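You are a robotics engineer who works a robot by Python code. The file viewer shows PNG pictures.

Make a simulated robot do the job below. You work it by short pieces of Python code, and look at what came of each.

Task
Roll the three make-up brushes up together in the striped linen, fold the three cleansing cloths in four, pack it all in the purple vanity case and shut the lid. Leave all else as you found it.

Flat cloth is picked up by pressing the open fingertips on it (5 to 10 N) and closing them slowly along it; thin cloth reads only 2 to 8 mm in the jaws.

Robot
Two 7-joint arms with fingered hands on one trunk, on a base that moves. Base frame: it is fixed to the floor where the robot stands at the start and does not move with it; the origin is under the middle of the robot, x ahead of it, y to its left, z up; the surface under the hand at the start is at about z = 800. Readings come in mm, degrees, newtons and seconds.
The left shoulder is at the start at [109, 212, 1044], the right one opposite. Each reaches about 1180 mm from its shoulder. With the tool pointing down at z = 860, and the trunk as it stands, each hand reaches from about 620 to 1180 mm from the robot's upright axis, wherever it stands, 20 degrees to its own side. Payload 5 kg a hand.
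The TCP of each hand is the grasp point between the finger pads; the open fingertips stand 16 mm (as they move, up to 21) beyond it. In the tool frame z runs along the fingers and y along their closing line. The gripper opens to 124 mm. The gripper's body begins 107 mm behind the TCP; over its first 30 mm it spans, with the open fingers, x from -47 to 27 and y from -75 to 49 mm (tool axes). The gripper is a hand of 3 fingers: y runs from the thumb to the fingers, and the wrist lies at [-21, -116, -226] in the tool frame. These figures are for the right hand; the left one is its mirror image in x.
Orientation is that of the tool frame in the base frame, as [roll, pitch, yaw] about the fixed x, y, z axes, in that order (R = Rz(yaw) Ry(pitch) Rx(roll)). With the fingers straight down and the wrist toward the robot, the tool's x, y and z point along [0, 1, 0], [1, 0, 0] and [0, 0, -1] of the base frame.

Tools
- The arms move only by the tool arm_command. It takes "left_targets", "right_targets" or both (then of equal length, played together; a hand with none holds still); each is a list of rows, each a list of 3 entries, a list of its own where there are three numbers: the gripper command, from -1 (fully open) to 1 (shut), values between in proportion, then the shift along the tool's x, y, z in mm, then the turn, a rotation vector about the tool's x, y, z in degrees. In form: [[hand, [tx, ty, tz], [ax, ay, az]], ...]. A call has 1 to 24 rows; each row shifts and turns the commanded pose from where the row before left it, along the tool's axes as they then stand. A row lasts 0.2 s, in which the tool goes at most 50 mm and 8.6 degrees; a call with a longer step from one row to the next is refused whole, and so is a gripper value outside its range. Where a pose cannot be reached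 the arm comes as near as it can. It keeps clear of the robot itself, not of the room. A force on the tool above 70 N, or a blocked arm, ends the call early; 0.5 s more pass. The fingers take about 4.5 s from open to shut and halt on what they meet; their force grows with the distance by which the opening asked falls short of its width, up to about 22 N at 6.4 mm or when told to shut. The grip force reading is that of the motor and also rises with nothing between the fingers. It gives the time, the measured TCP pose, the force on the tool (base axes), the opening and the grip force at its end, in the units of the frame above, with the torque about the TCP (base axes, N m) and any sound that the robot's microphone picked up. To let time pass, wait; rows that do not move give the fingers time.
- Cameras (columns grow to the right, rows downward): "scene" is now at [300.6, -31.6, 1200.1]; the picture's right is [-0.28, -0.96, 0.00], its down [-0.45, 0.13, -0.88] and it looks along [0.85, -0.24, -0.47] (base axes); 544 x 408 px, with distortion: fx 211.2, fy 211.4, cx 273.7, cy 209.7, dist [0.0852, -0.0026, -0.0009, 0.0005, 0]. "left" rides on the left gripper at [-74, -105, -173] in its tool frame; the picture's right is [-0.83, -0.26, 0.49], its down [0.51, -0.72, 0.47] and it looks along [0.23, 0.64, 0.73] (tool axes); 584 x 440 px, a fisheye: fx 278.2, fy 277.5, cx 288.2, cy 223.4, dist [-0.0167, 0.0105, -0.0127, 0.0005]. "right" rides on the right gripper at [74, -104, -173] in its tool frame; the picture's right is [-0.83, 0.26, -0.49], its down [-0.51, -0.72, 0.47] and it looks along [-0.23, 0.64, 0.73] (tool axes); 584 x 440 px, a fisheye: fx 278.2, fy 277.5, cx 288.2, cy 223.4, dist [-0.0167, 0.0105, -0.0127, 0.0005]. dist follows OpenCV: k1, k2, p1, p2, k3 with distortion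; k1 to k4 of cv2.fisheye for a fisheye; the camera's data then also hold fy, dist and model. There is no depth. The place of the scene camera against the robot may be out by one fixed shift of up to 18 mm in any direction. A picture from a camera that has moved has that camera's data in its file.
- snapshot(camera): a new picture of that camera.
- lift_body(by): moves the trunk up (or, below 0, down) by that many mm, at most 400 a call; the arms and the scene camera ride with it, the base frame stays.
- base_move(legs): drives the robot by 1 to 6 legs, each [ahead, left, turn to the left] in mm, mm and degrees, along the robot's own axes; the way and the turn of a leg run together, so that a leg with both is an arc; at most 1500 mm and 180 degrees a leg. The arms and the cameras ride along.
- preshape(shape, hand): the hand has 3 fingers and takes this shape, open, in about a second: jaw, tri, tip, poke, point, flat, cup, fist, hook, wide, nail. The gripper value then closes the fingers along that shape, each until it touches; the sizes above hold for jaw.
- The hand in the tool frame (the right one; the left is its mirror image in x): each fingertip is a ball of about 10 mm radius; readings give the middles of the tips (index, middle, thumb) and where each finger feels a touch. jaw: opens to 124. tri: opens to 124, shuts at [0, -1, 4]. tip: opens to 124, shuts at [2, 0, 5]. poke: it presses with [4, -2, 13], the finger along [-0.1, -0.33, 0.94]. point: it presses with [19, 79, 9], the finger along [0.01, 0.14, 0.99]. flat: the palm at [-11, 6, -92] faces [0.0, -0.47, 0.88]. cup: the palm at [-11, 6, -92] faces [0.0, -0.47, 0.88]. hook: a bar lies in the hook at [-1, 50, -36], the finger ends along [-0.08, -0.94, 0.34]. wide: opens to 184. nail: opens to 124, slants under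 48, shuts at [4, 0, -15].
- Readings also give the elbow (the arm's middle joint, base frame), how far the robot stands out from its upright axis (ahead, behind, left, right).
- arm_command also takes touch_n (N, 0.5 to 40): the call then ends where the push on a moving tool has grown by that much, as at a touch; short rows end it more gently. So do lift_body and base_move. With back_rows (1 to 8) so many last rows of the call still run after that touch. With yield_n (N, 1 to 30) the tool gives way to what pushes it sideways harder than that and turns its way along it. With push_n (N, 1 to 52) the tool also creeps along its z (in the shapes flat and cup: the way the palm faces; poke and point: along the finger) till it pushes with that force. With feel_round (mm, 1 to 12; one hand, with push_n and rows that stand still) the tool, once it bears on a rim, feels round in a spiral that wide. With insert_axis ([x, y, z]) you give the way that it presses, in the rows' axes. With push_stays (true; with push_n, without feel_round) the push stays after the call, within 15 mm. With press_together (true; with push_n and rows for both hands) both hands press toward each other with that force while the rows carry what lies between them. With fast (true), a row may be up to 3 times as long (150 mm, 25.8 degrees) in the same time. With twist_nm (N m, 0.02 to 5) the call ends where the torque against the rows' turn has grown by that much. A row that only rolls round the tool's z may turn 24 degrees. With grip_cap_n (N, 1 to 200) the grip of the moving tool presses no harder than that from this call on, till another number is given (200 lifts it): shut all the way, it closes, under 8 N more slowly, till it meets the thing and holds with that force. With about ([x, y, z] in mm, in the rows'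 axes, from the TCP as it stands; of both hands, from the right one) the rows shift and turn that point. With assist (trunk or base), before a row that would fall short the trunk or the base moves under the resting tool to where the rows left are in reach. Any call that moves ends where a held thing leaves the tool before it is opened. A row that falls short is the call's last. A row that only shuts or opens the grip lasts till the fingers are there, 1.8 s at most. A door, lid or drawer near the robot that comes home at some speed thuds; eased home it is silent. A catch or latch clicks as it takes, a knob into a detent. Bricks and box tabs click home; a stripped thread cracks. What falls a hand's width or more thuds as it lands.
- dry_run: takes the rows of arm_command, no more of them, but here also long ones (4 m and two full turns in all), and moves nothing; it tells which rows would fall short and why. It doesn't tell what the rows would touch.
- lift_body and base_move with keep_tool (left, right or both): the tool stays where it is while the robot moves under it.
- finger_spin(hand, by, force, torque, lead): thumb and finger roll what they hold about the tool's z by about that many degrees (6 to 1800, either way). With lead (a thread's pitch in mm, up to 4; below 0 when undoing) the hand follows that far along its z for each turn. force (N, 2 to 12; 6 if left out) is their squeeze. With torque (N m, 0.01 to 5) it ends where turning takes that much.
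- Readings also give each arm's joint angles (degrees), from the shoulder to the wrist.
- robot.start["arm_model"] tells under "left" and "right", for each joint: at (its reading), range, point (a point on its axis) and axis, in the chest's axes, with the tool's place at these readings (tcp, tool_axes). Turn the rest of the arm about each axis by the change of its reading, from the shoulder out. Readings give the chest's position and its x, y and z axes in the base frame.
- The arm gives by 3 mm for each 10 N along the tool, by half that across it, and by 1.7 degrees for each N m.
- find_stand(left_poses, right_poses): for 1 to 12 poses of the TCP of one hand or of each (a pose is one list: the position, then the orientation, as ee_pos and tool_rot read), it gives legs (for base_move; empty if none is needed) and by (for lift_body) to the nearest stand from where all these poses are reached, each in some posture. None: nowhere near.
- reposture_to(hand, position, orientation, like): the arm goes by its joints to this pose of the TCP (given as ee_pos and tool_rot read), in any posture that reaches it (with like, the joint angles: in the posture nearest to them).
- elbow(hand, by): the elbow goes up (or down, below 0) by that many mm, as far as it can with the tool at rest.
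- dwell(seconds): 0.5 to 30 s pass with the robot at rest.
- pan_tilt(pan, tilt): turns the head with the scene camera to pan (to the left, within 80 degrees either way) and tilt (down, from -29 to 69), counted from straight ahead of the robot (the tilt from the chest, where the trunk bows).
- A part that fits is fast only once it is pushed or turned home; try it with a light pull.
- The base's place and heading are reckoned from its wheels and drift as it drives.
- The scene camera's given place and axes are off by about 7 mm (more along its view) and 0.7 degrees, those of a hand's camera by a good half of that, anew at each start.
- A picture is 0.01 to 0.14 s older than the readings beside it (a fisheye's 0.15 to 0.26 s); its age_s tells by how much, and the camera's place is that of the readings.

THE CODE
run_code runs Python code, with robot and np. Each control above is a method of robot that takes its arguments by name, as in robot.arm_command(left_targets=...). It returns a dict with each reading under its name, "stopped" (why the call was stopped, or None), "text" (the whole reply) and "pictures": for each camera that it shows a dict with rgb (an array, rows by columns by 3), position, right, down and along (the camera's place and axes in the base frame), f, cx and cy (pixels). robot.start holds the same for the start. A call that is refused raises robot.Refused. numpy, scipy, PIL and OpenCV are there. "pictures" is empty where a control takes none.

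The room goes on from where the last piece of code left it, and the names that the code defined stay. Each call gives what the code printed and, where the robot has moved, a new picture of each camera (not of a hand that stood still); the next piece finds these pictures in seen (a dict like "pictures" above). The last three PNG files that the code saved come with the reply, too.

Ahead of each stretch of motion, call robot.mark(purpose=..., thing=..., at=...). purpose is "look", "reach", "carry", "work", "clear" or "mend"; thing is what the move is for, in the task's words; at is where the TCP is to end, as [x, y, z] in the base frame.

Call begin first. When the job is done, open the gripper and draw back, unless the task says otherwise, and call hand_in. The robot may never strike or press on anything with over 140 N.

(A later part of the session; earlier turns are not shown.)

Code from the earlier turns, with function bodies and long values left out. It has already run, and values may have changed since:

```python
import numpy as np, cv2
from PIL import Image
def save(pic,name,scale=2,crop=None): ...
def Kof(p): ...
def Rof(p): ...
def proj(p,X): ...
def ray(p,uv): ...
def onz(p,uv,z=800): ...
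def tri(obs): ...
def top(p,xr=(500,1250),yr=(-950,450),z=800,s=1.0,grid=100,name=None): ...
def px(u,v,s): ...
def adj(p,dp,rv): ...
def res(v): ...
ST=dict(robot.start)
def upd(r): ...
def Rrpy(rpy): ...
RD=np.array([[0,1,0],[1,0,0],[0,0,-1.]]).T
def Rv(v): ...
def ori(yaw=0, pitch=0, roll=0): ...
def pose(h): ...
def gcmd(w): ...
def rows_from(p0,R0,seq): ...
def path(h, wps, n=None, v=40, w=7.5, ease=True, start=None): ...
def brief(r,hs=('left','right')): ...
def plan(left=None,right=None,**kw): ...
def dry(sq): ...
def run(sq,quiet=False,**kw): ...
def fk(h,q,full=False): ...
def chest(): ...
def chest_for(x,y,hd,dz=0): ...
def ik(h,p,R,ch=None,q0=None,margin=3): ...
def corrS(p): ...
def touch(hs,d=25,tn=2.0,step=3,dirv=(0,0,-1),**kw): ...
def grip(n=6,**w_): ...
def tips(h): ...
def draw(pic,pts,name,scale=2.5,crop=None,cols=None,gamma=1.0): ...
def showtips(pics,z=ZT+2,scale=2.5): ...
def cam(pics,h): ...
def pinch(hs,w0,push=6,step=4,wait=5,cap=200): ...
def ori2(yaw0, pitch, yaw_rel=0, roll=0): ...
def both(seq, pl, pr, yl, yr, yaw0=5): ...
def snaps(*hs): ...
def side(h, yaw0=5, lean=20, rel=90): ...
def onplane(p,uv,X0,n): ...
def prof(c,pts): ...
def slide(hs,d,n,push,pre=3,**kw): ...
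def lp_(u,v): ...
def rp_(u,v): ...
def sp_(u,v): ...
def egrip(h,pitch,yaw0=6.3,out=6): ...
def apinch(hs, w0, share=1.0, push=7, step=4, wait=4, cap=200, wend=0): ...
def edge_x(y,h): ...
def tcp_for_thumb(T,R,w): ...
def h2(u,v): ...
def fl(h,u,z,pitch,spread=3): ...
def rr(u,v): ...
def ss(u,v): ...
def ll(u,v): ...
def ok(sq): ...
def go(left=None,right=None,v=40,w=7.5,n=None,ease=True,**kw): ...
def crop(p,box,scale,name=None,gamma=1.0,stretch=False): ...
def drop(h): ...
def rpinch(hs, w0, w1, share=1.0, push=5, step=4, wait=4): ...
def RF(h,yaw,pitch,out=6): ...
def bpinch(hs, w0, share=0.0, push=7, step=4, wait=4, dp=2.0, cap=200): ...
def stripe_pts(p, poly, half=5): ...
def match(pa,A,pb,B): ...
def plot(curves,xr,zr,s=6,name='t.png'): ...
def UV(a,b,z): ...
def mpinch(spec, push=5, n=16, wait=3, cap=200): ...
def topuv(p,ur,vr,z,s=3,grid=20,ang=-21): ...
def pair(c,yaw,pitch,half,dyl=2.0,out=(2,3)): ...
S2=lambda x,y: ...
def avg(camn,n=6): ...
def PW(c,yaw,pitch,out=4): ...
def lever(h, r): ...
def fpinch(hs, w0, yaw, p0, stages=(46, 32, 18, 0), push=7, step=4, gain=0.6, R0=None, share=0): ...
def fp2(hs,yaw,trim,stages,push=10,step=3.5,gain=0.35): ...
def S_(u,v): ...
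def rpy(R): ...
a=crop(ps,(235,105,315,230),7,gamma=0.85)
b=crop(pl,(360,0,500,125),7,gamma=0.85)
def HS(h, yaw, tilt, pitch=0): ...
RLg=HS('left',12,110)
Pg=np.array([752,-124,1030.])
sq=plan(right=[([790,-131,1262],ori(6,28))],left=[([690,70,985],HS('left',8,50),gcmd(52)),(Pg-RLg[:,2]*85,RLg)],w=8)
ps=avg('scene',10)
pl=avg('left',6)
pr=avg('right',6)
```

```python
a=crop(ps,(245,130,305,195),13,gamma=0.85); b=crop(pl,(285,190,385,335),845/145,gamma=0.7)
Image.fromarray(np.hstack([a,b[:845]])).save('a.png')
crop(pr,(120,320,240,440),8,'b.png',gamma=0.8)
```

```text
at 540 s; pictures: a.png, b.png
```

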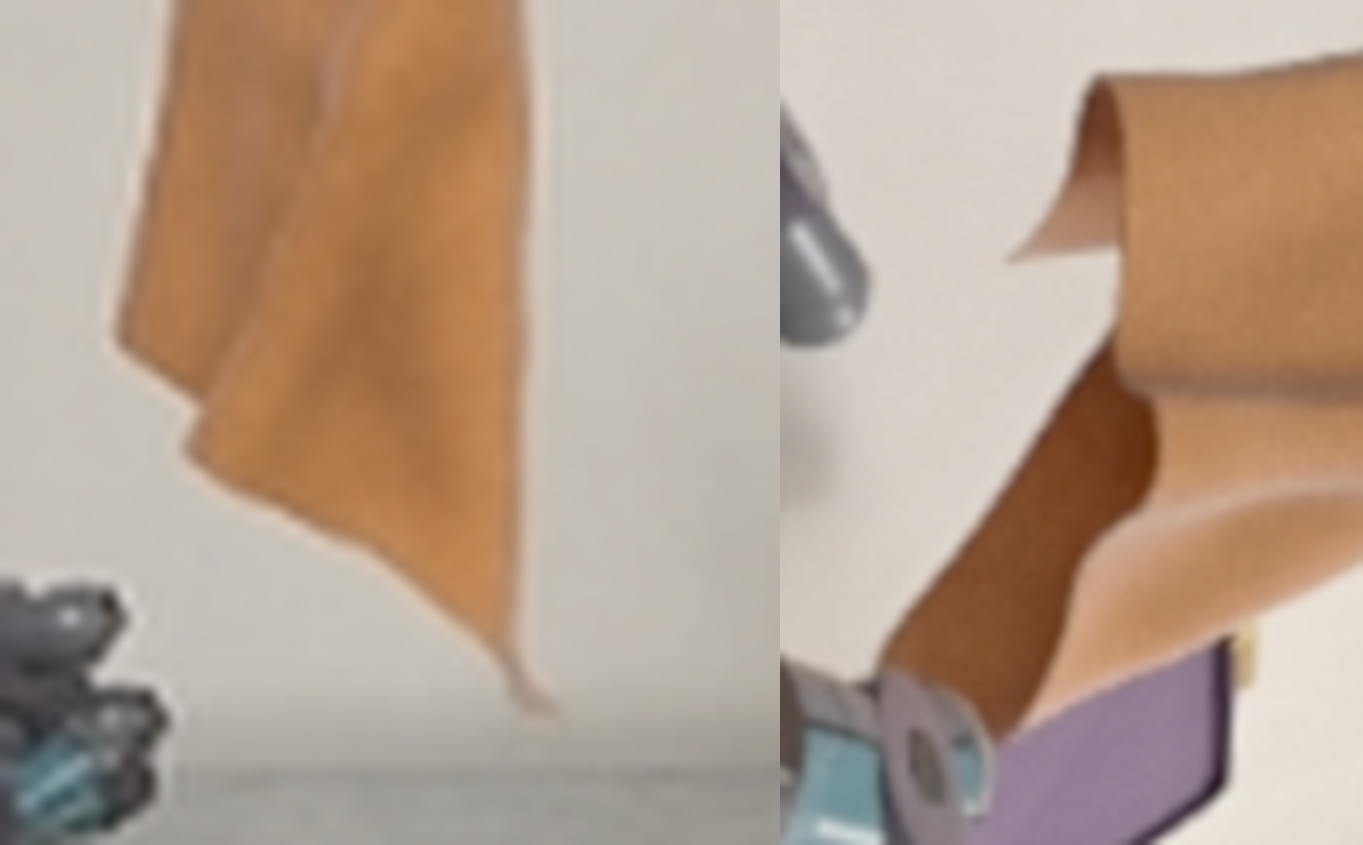

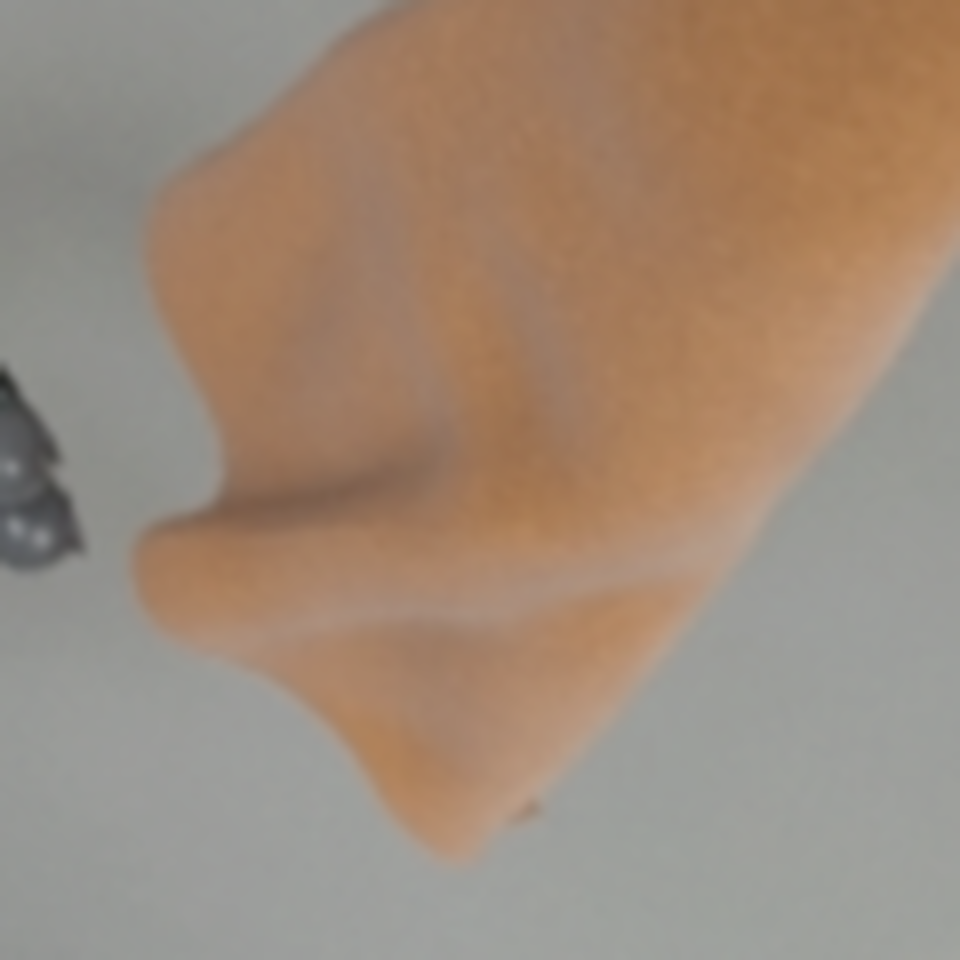

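```python
def C(x0,y0,k): return lambda u,v:(x0+u/k-0.5,y0+v/k-0.5)
S_=C(245,130,13); R_=C(120,320,8); L_=lambda u,v:C(285,190,845/145)(u-780,v)
print('tip',tri([(ps,S_(560,715)),(pr,R_(540,812))]))
print('foldbot',tri([(ps,S_(505,655)),(pr,R_(455,862))]))
print('wave',tri([(ps,S_(188,452)),(pr,R_(135,570)),(pl,L_(1085,555))]))
print('farfold',tri([(ps,S_(118,340)),(pr,R_(148,225)),(pl,L_(1120,120))]))
print('mid',tri([(ps,S_(365,550)),(pr,R_(330,725))]))
for y in (-130,-140):
    print(y,[onplane(pl,[L_(*uv)],np.array([0,y,0.]),np.array([0,1.,0])).round() for uv in ((885,655),(1000,490),(1112,330),(1010,260))])
```

```text
tip (array([ 768.5, -148. ,  994.4]), [2.8, 2.8])
foldbot (array([ 744.4, -135.7, 1014.5]), [4.1, 4.1])
wave (array([ 742.8,  -74.4, 1049. ]), [6.8, 8.1, 12.1])
farfold (array([ 791.6,  -48.4, 1069.4]), [4.3, 3.5, 1.4])
mid (array([ 748.3, -107. , 1035. ]), [3.5, 3.5])
-130 [array([[ 767., -130., 1007.]]), array([[ 796., -130., 1038.]]), array([[ 827., -130., 1073.]]), array([[ 858., -130., 1061.]])]
-140 [array([[ 774., -140., 1007.]]), array([[ 804., -140., 1039.]]), array([[ 837., -140., 1076.]]), array([[ 869., -140., 1063.]])]
at 540 s; pictures: none, as the robot has not moved
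```

```python
for yw,pt in ((56,28),(70,28),(85,28),(70,15)):
    q,e,ea,pts=ik('right',(790,-131,1262),ori(yw,pt)); print('R',yw,pt,q.round(),round(e,1),round(ea,1),pts[3].round())
for yw,t in ((20,110),(30,115),(30,125),(40,120)):
    q,e,ea,pts=ik('left',(788,-152,1020),HS('left',yw,t)); print('L',yw,t,q.round(),round(e,1),round(ea,1),pts[3].round(),pts[5].round())
```

```text
R 56 28 [124.  13. -21.  75.  64. -86.  -7.] 0.0 0.0 [ 495. -451. 1033.]
R 70 28 [125.   9. -15.  66.  71. -92. -22.] 0.0 0.0 [ 497. -422. 1046.]
R 85 28 [ 129.    5.   -9.   51.   76. -100.  -37.] 0.0 0.0 [ 495. -393. 1083.]
R 70 15 [ 132.    7.  -20.   56.   68. -100.  -24.] 0.0 0.0 [ 492. -404. 1106.]
L 20 110 [ 70.  -5.  -5. 100.  53. -38.  63.] 0.0 0.0 [258.   2. 653.] [609.   1. 923.]
L 30 115 [ 66. -16.  -0. 102.  43. -33.  60.] 0.0 0.0 [232. -91. 650.] [590. -41. 905.]
L 30 125 [ 65. -16.  -3.  99.  57. -21.  52.] 0.0 0.0 [223. -86. 644.] [601. -61. 873.]
L 40 120 [ 63. -20.  -3. 102.  30. -20.  67.] 0.0 0.0 [ 211. -123.  648.] [581. -85. 889.]
at 540 s; pictures: none, as the robot has not moved
```

```python
robot.mark(purpose='mend',thing='orange cleansing cloth',at=[755,-135,1270])
r=go(right=[([755,-135,1270],ori(86,28))],w=7)
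ps=avg('scene',10); pl=avg('left',6); pr=avg('right',6)
a=crop(ps,(235,120,315,200),10,gamma=0.85); b=crop(pl,(265,200,425,360),5,gamma=0.7)
Image.fromarray(np.hstack([a,b])).save('a.png')
```

```text
t 542.9 stopped: None
  right [754.7, -134.6, 1269.8] [151.9, 0.2, 176.0] F [-0.4, -0.2, -0.4] w 5.3 gf 21.8 elb [493.9, -440.9, 1074.1]
at 544 s; pictures: scene, right, a.png
```

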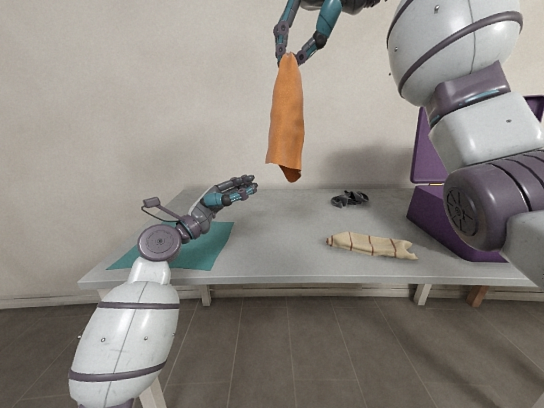

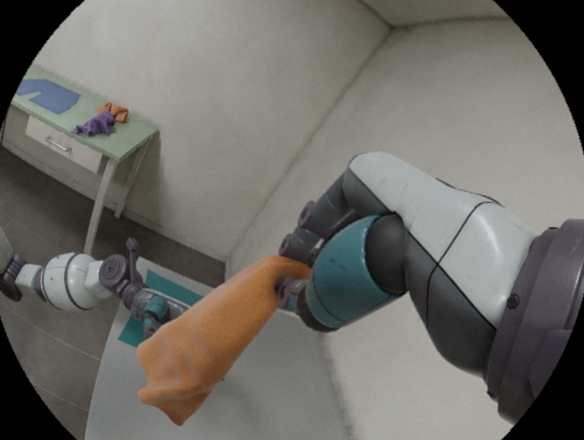

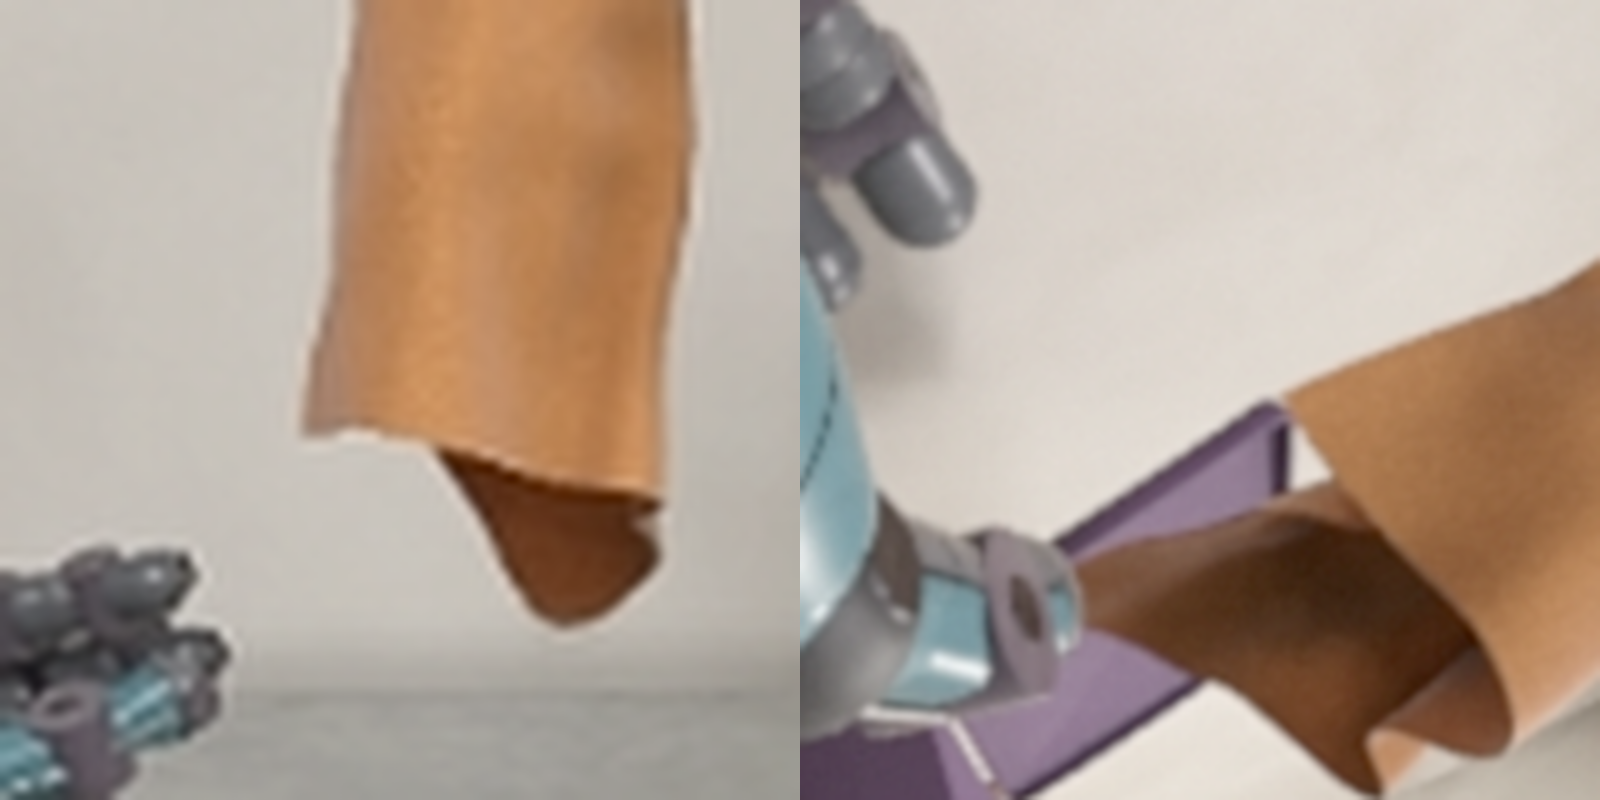

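```python
S_=C(235,120,10); L_=lambda u,v:C(265,200,5)(u-800,v)
print(onplane(ps,[S_(565,630),S_(500,545),S_(440,455),S_(660,560)],np.array([762,0,0.]),np.array([1.,0,0])).round())
print('Q',tri([(ps,S_(303,435)),(pl,L_(1283,397))]),'foldbot',tri([(ps,S_(660,560)),(pl,L_(1215,680))]),'wave',tri([(ps,S_(660,510)),(pl,L_(1380,795))]))
Pg=np.array([759,-153,1029.]); RLg=HS('left',6,112)
print(proj(pl,np.array([[768,-159,1002],Pg])))
sq=plan(left=[(Pg-RLg[:,2]*45,RLg),(Pg,RLg)],v=22)
q,e,ea,pts=ik('left',Pg,RLg); print(q.round(),pts[3].round(),pts[5].round())
print(ok(sq))
```

```text
[[ 762. -160. 1003.]
 [ 762. -142. 1027.]
 [ 762. -125. 1051.]
 [ 762. -185. 1024.]]
Q (array([ 740.1,  -90.5, 1062.4]), [2.2, 2.2]) foldbot (array([ 734.7, -182.9, 1037.4]), [5.8, 5.8]) wave (array([ 691.6, -180.8, 1060.9]), [5.5, 5.5])
[[303.3 316.2]
 [327.3 312.1]]
[ 72.   2.  -8.  98.  76. -41.  57.] [267.  63. 662.] [623.  35. 925.]
True
at 544 s; pictures: scene
```

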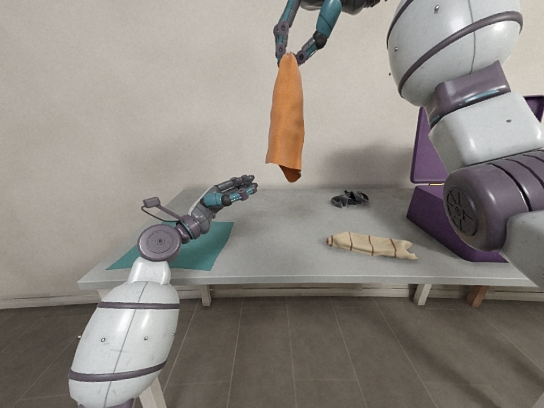

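```python
Pg=np.array([760,-156,1030.])
robot.mark(purpose='mend',thing='orange cleansing cloth',at=Pg.tolist())
r=go(left=[(Pg-RLg[:,2]*45,RLg),(Pg,RLg)],v=22)
ps=avg('scene',6); pl=avg('left',4)
a=crop(ps,(235,130,315,210),10,gamma=0.85); b=crop(pl,(230,190,390,350),5,gamma=0.7)
Image.fromarray(np.hstack([a,b])).save('a.png')
```

```text
t 545.6 stopped: None
  left [759.8, -155.8, 1031.6] [0.5, 67.8, -83.6] F [-2.0, 0.6, -0.3] w 51.4 gf 0.1 elb [271.0, 142.2, 683.0]
at 547 s; pictures: scene, left, a.png
```

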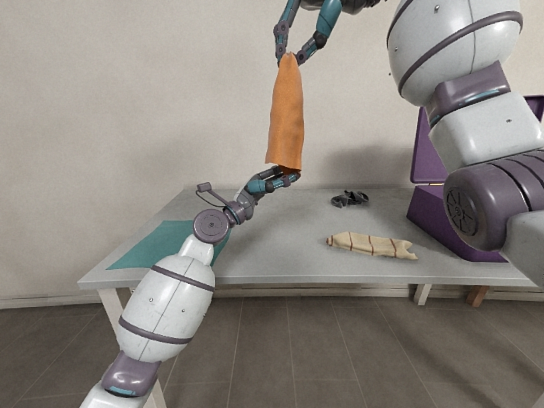

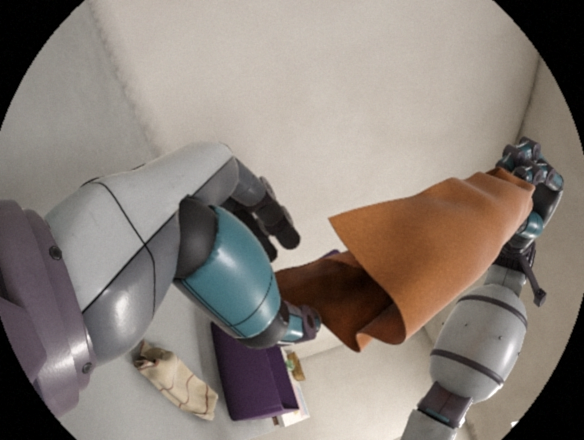

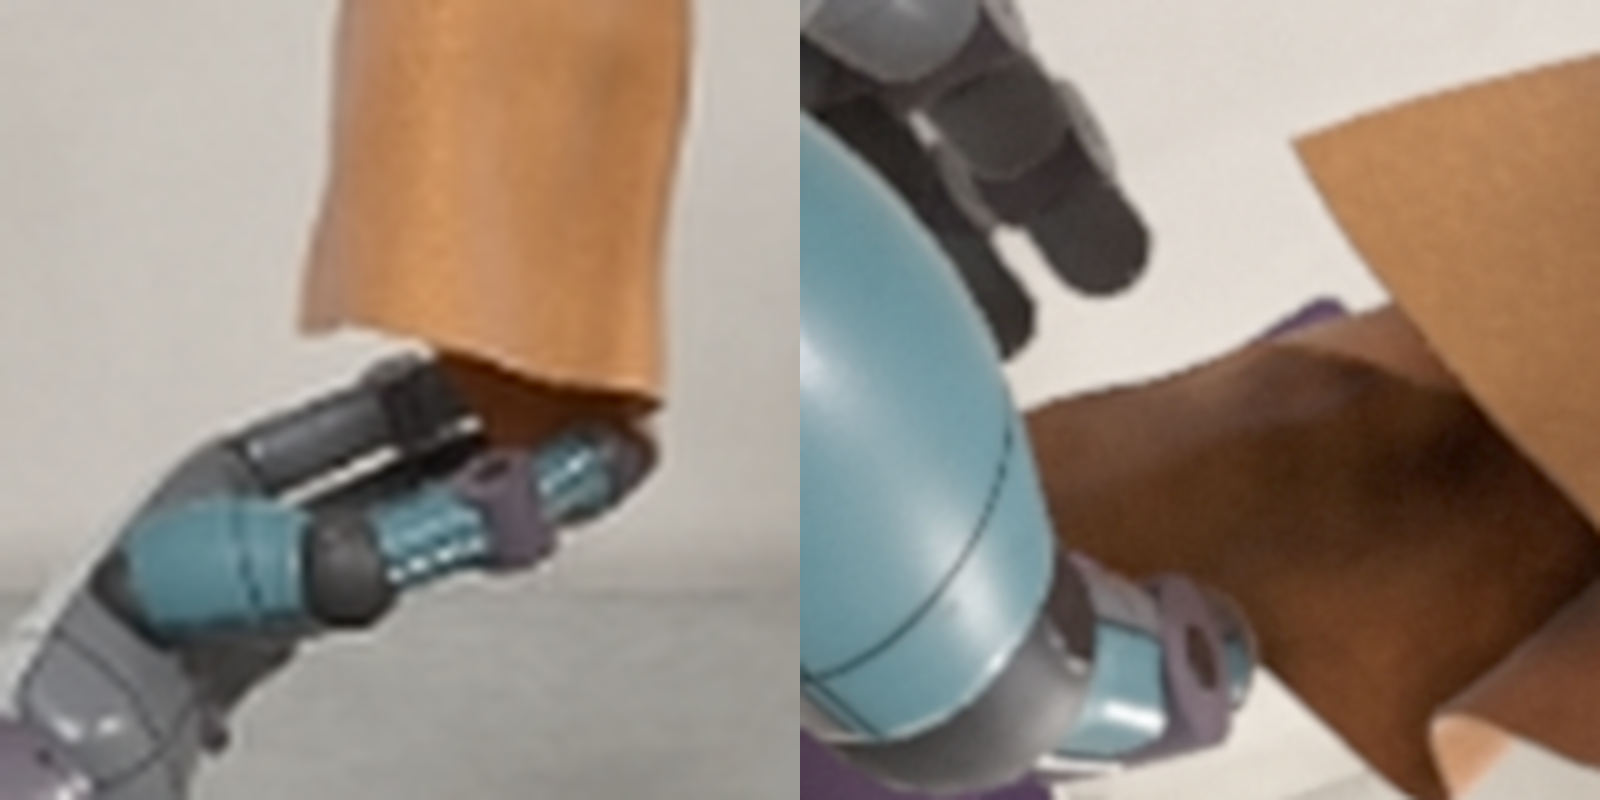

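```python
robot.mark(purpose='mend',thing='orange cleansing cloth',at=[760,-156,1031])
r=run({'left':[(*pose('left'),1.0)]*2}); print(r['left_fingertips'],r.get('left_touch'))
ps=avg('scene',6); pl=avg('left',4)
a=crop(ps,(235,130,315,210),10,gamma=0.85); b=crop(pl,(230,190,390,350),5,gamma=0.7)
Image.fromarray(np.hstack([a,b])).save('a.png')
```

```text
t 549.1 stopped: None
  left [759.8, -155.9, 1031.4] [0.5, 67.8, -83.6] F [-1.7, 0.6, -0.2] w 0.0 gf 19.5 elb [271.0, 142.2, 683.0]
[[-8.6, 5.4, 5.7], [15.8, 2.7, 5.4], [-1.0, -12.1, 4.7]] None
at 550 s; pictures: scene, left, a.png
```

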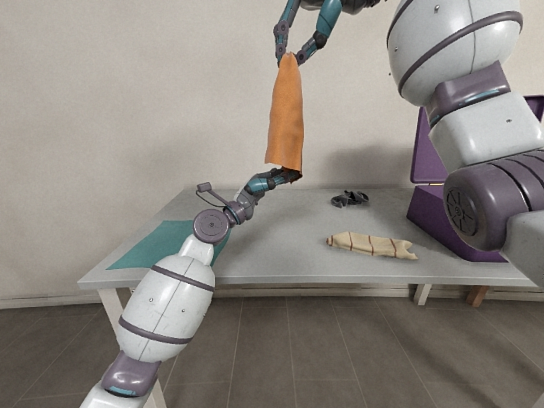

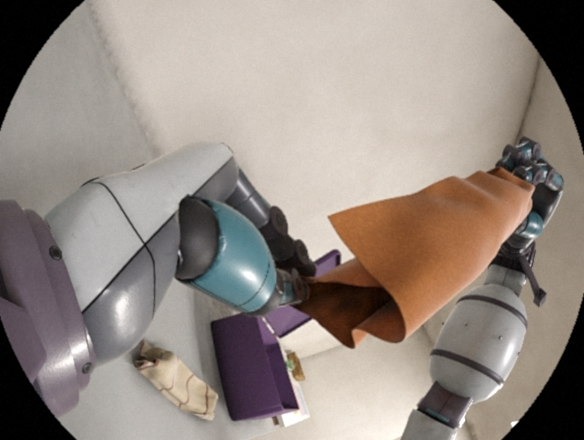

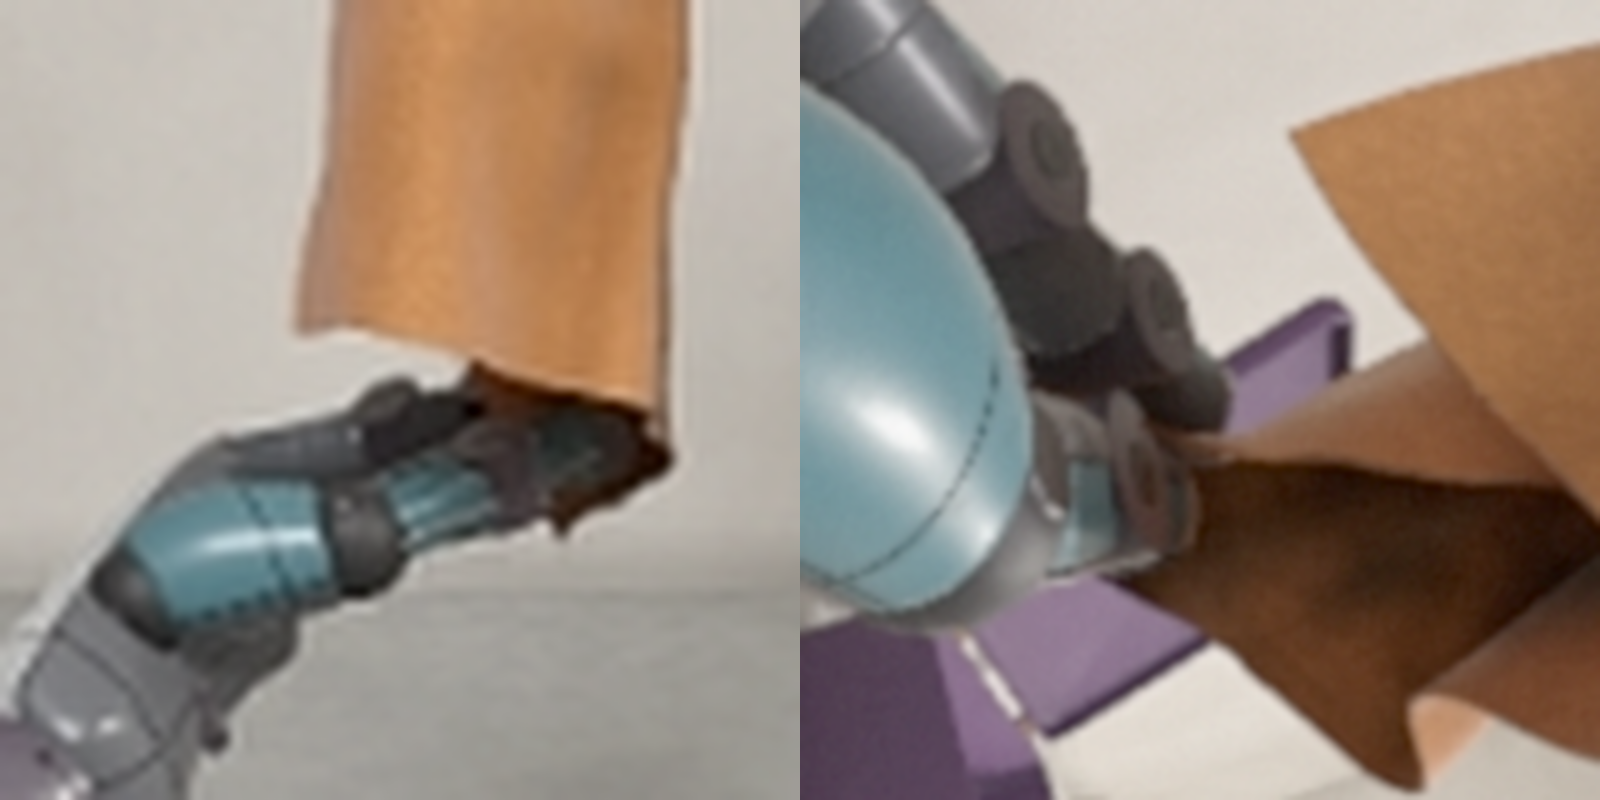

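```python
pL,RL=pose('left'); pR,RR=pose('right')
WL=[];WR=[]
for f in (0.33,0.66,1.0):
    M=(pL+pR)/2*(1-f)+np.array([780,-140,1155.])*f; th=np.radians(95-110*f); d=np.array([0,-np.cos(th),np.sin(th)])*117
    WL.append((M-d,HS('left',6,112-102*f,28*f))); WR.append((M+d,ori(86-70*f,28+5*f)))
sq=plan(left=WL,right=WR,w=7,v=35)
print(len(sq['left']),[round(np.linalg.norm(a[0]-b[0])) for a,b in zip(sq['left'],sq['right'])])
if ok(sq):
    robot.mark(purpose='mend',thing='orange cleansing cloth',at=WL[-1][0].round().tolist())
    r=run(sq)
ps=avg('scene',6); save(ps,'s.png',2)
```

```text
17 [238, 235, 233, 232, 233, 235, 236, 237, 238, 237, 233, 228, 225, 224, 227, 231, 234]
t 554.3 stopped: None
  left [779.8, -26.7, 1184.8] [151.9, 10.1, 96.1] F [-0.1, -0.2, -0.6] w 0.0 gf 21.7 elb [379.1, 278.0, 1038.1]
  right [779.6, -252.7, 1125.1] [147.4, 0.4, 106.4] F [0.2, 0.5, -0.4] w 5.2 gf 21.6 elb [442.1, -584.9, 913.0]
at 555 s; pictures: scene, right, left, s.png
```

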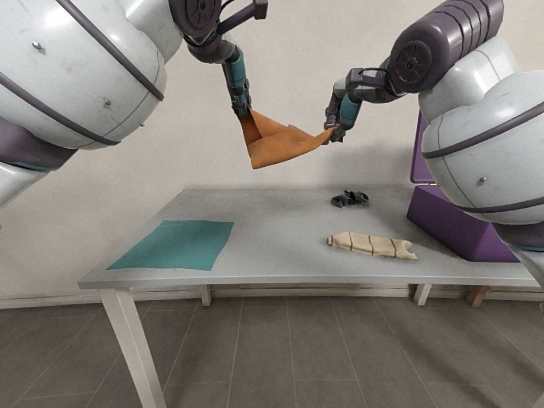

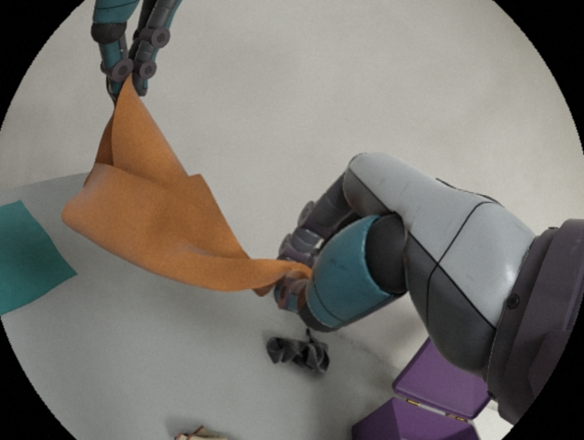

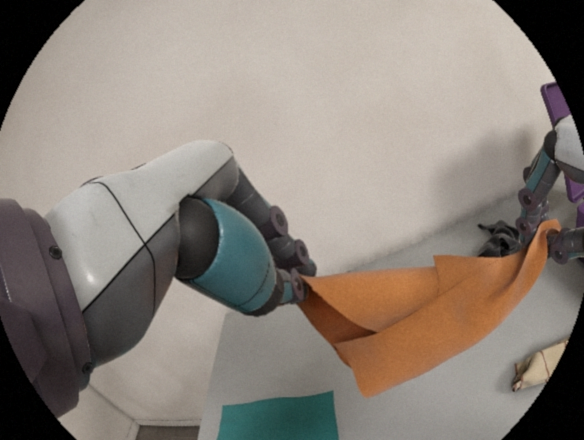

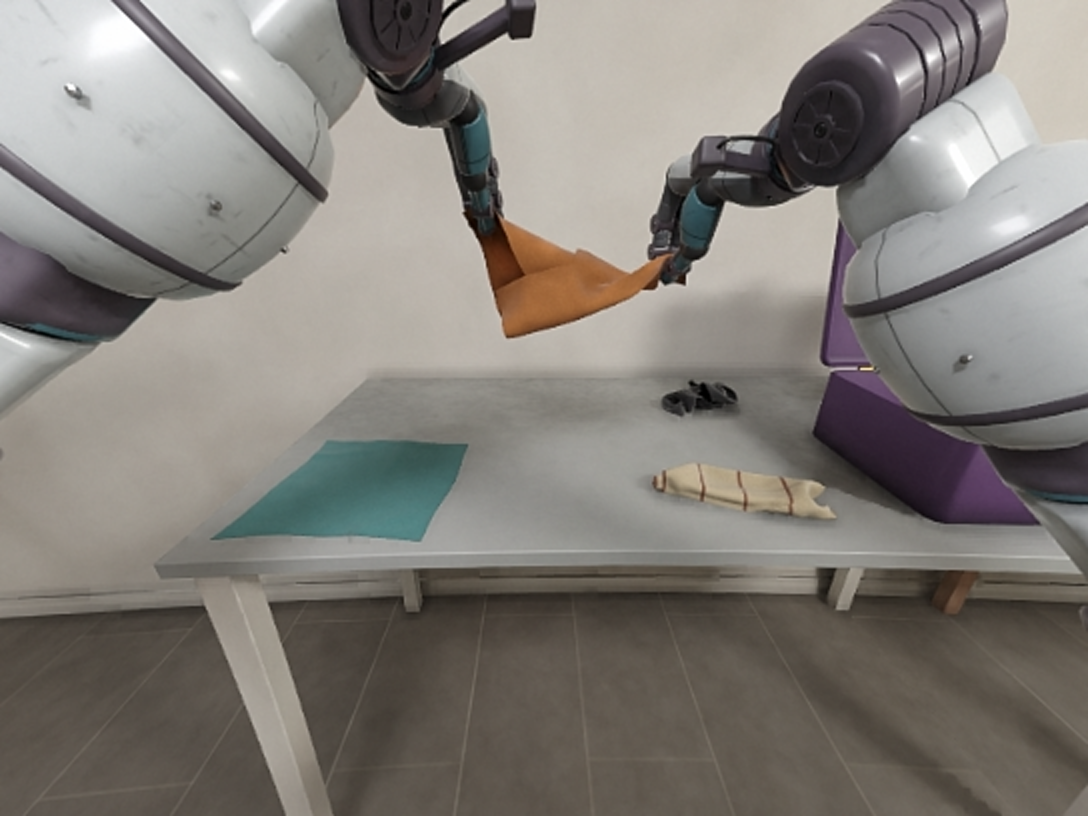

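```python
pR,RR=pose('right')
robot.mark(purpose='mend',thing='orange cleansing cloth',at=[780,-215,965])
s=[(pR,RR,gcmd(52))]*4
s+=path('right',[(pR+[0,-25,12],RR,gcmd(52)),([780,-280,1040],HS('right',6,45,15)),([780,-215,965],HS('right',6,80))],start=(pR,RR),w=8)
if ok({'right':s}): r=run({'right':s}); print(ST['right_joint angles'])
ps=avg('scene',8); pl=avg('left',5); pr=avg('right',5); save(ps,'s.png',2); save(pr,'r.png',2)
```

```text
t 559.6 stopped: None
  right [780.3, -214.1, 965.5] [-179.5, -80.4, 95.5] F [-1.0, 0.1, -0.4] w 51.7 gf 0.1 elb [348.0, -484.9, 701.9]
[77.5, 14.0, 0.1, 94.9, 70.8, -69.2, 47.2]
at 562 s; pictures: scene, right, s.png, r.png
```

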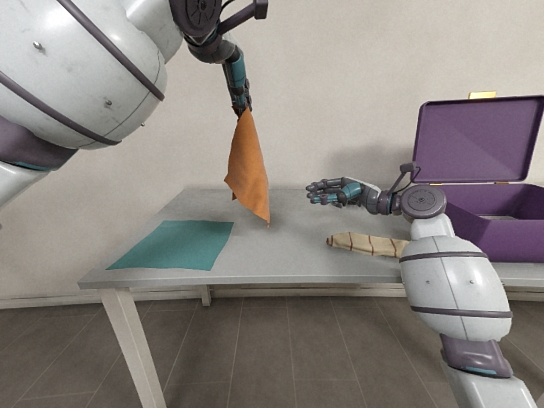

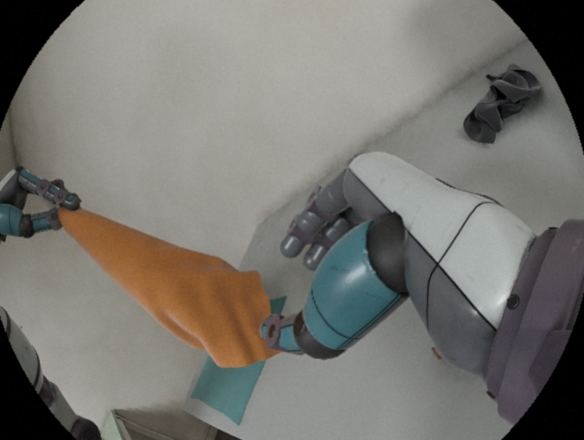

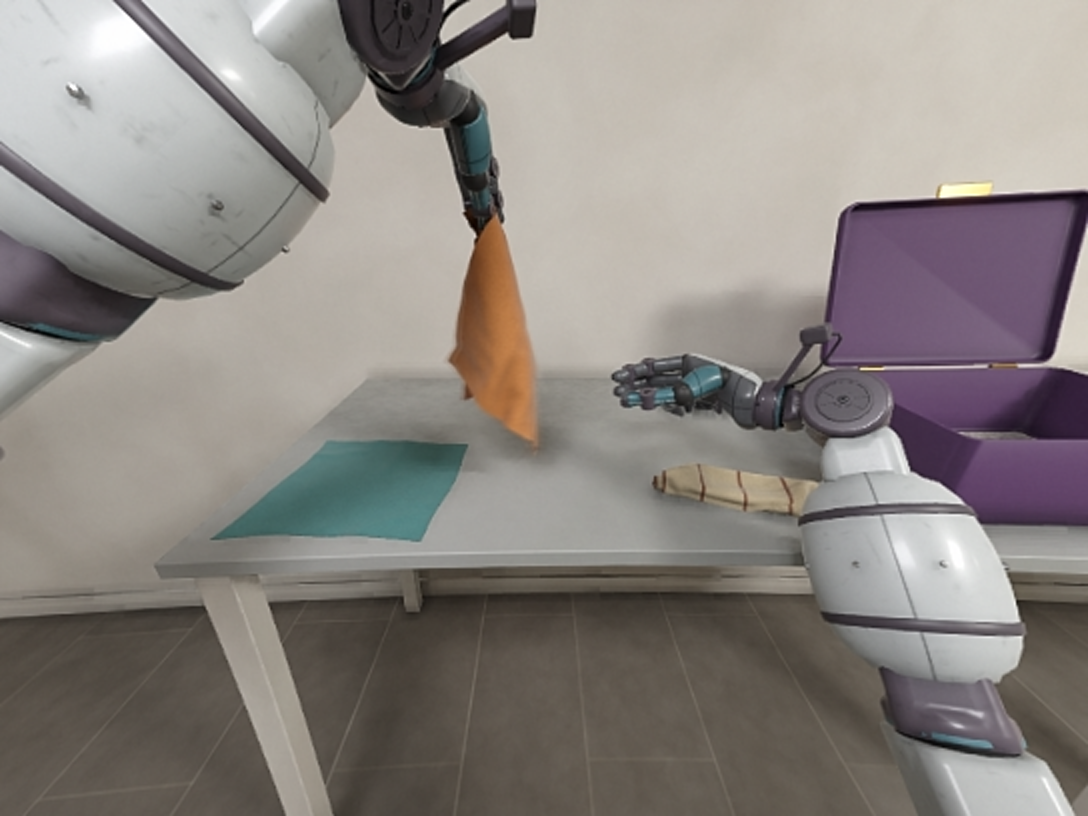

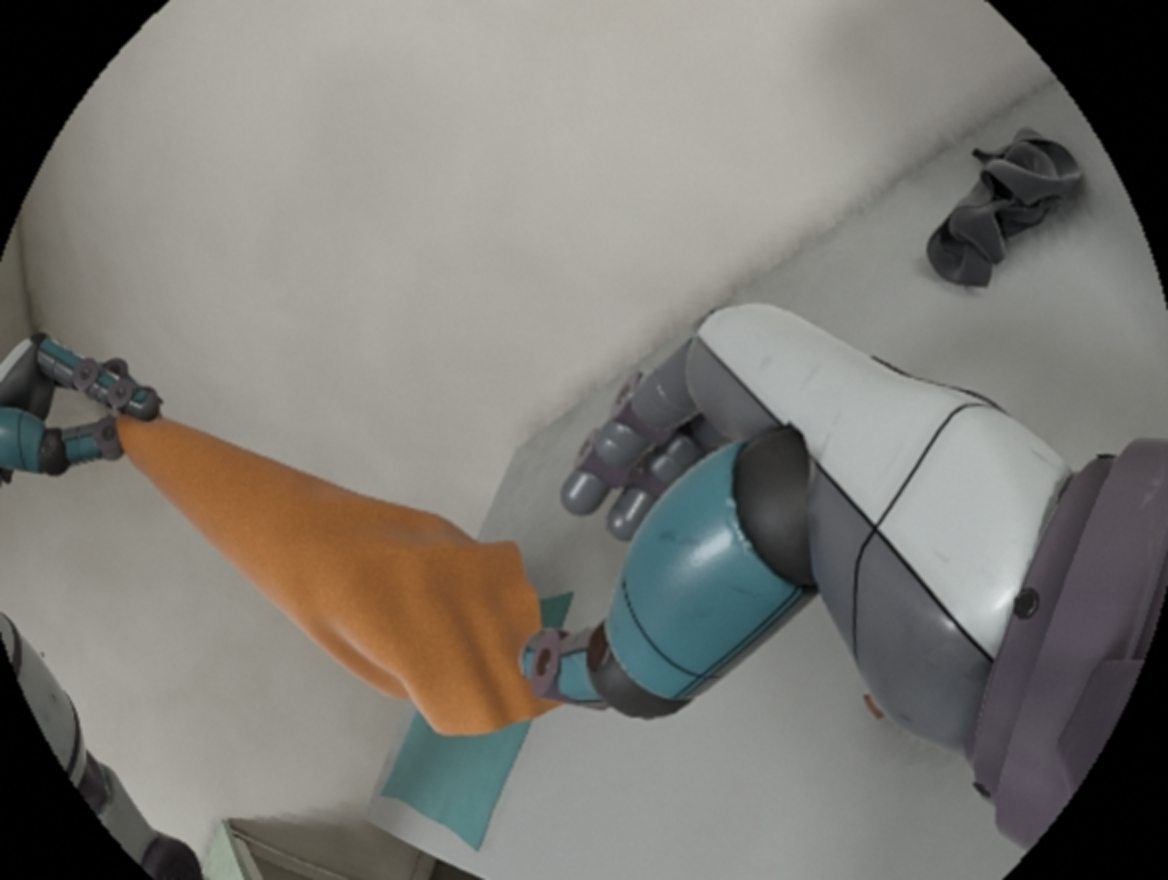

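```python
import time
time.sleep(1.5)
ps=avg('scene',8); pl=avg('left',5); pr=avg('right',5)
a=crop(ps,(205,95,290,235),7,gamma=0.85); b=crop(pl,(240,260,410,440),980/180,gamma=0.75)
Image.fromarray(np.hstack([a,b[:980]])).save('a.png'); save(pl,'l.png',2)
```

```text
at 562 s; pictures: a.png, l.png
```

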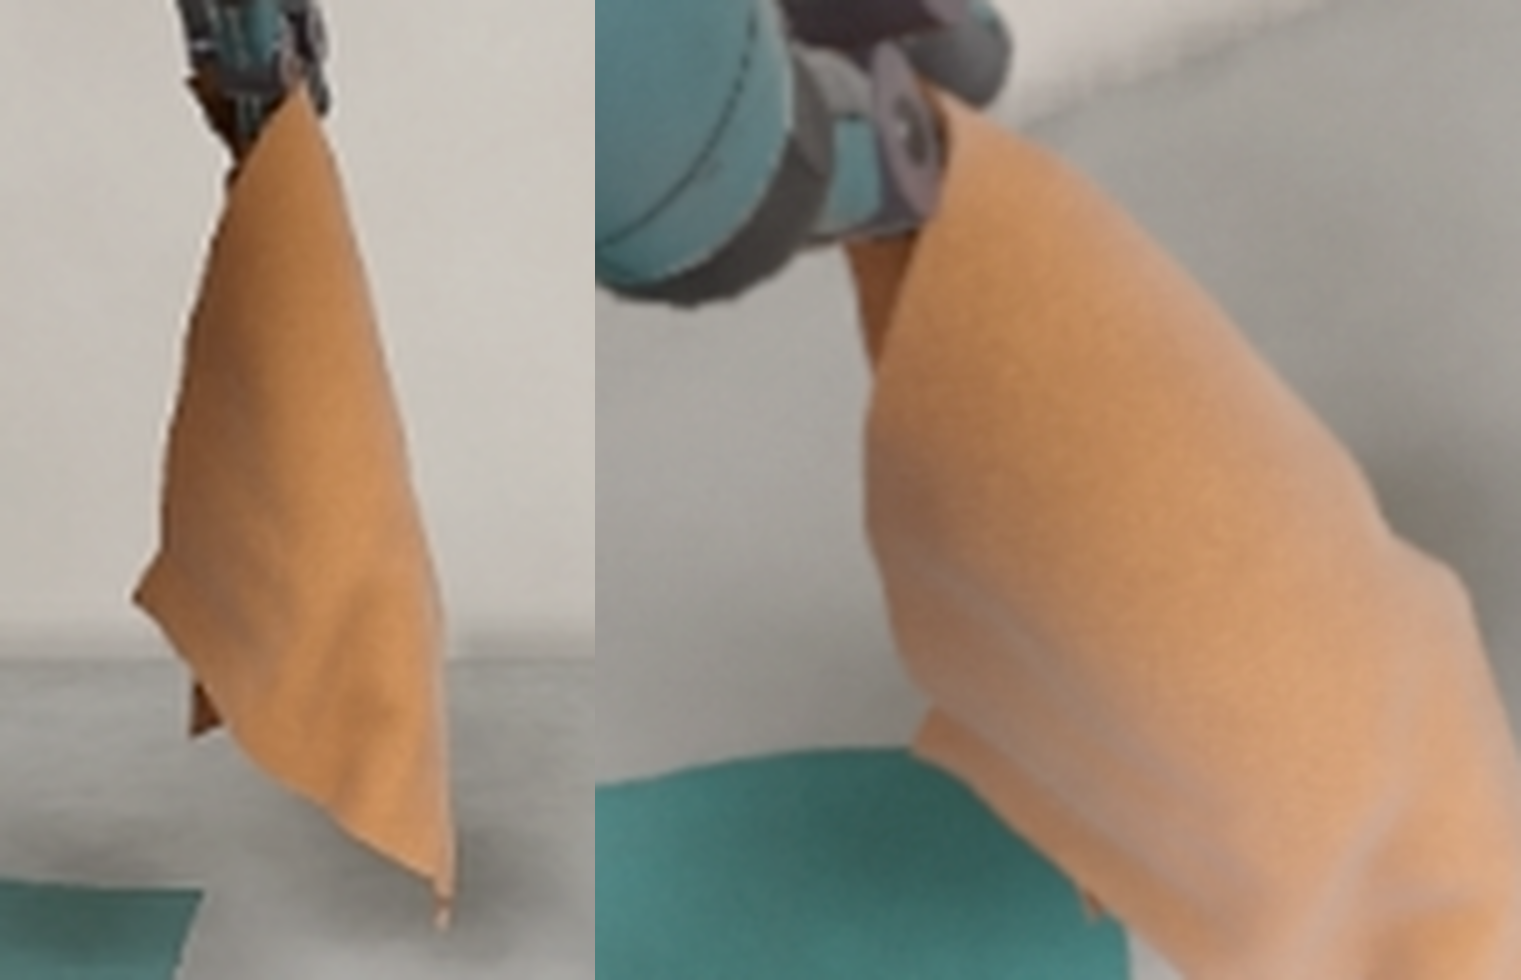

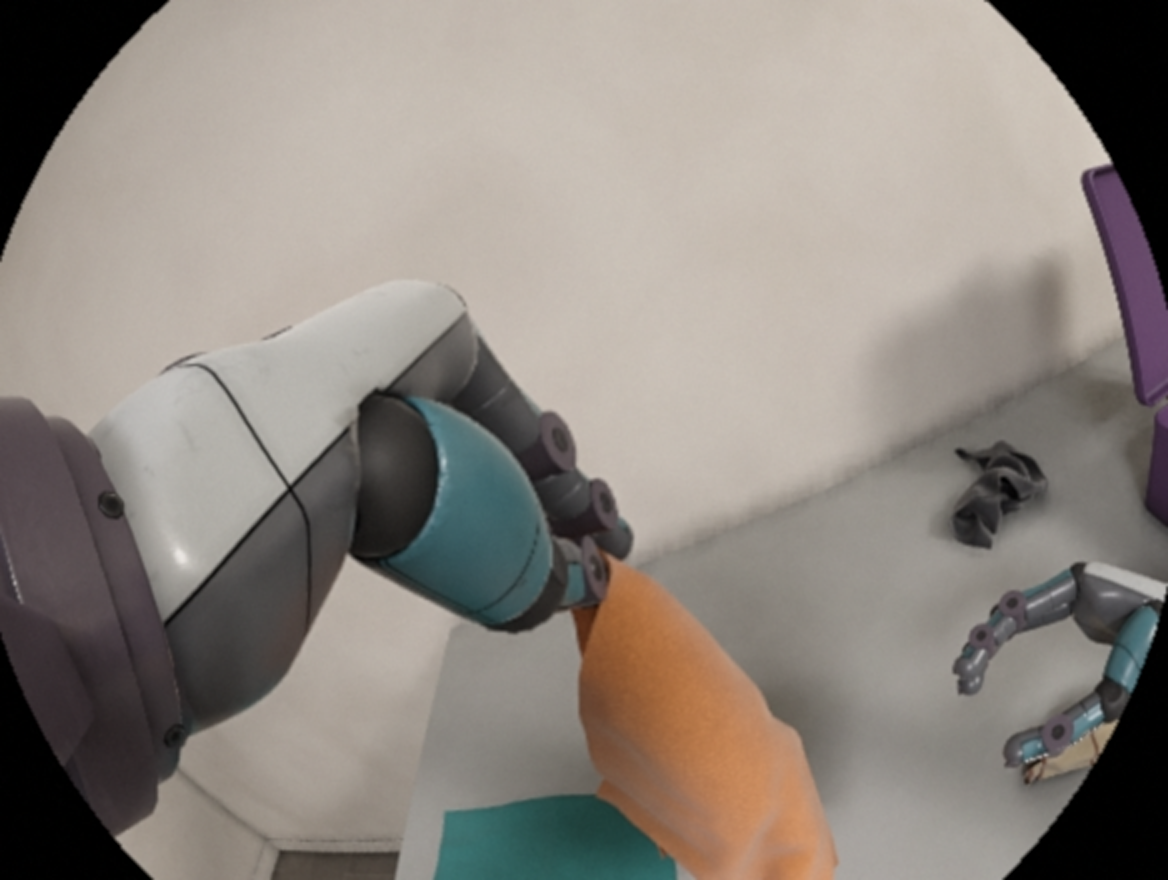

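```python
S_=C(205,95,7); L_=lambda u,v:C(240,260,980/180)(u-595,v)
g=pose('left')[0]
for nm,a_,b_ in (('X1',(133,597),(913,748)),('X2',(190,738),(1093,915)),('X2b',(190,738),(913,748)),('X1b',(133,597),(1093,915))):
    X,e=tri([(ps,S_(*a_)),(pl,L_(*b_))]); print(nm,X.round(),e,np.linalg.norm(X-g).round())
save(pr,'r.png',2)
print(tri([(ps,S_(133,597)),(pr,(217,365))]),tri([(ps,S_(190,738)),(pr,(258,271))]))
```

```text
X1 [780.  37. 999.] [0.1, 0.1] 197.0
X2 [751.   9. 949.] [0.0, 0.0] 241.0
X2b [822.  50. 924.] [19.2, 19.2] 276.0
X1b [ 721.    2. 1016.] [13.9, 13.9] 182.0
(array([715.9,  -4.5, 965.3]), [56.4, 56.4]) (array([899.8,  55.9, 882.6]), [3.3, 3.3])
at 562 s; pictures: r.png
```

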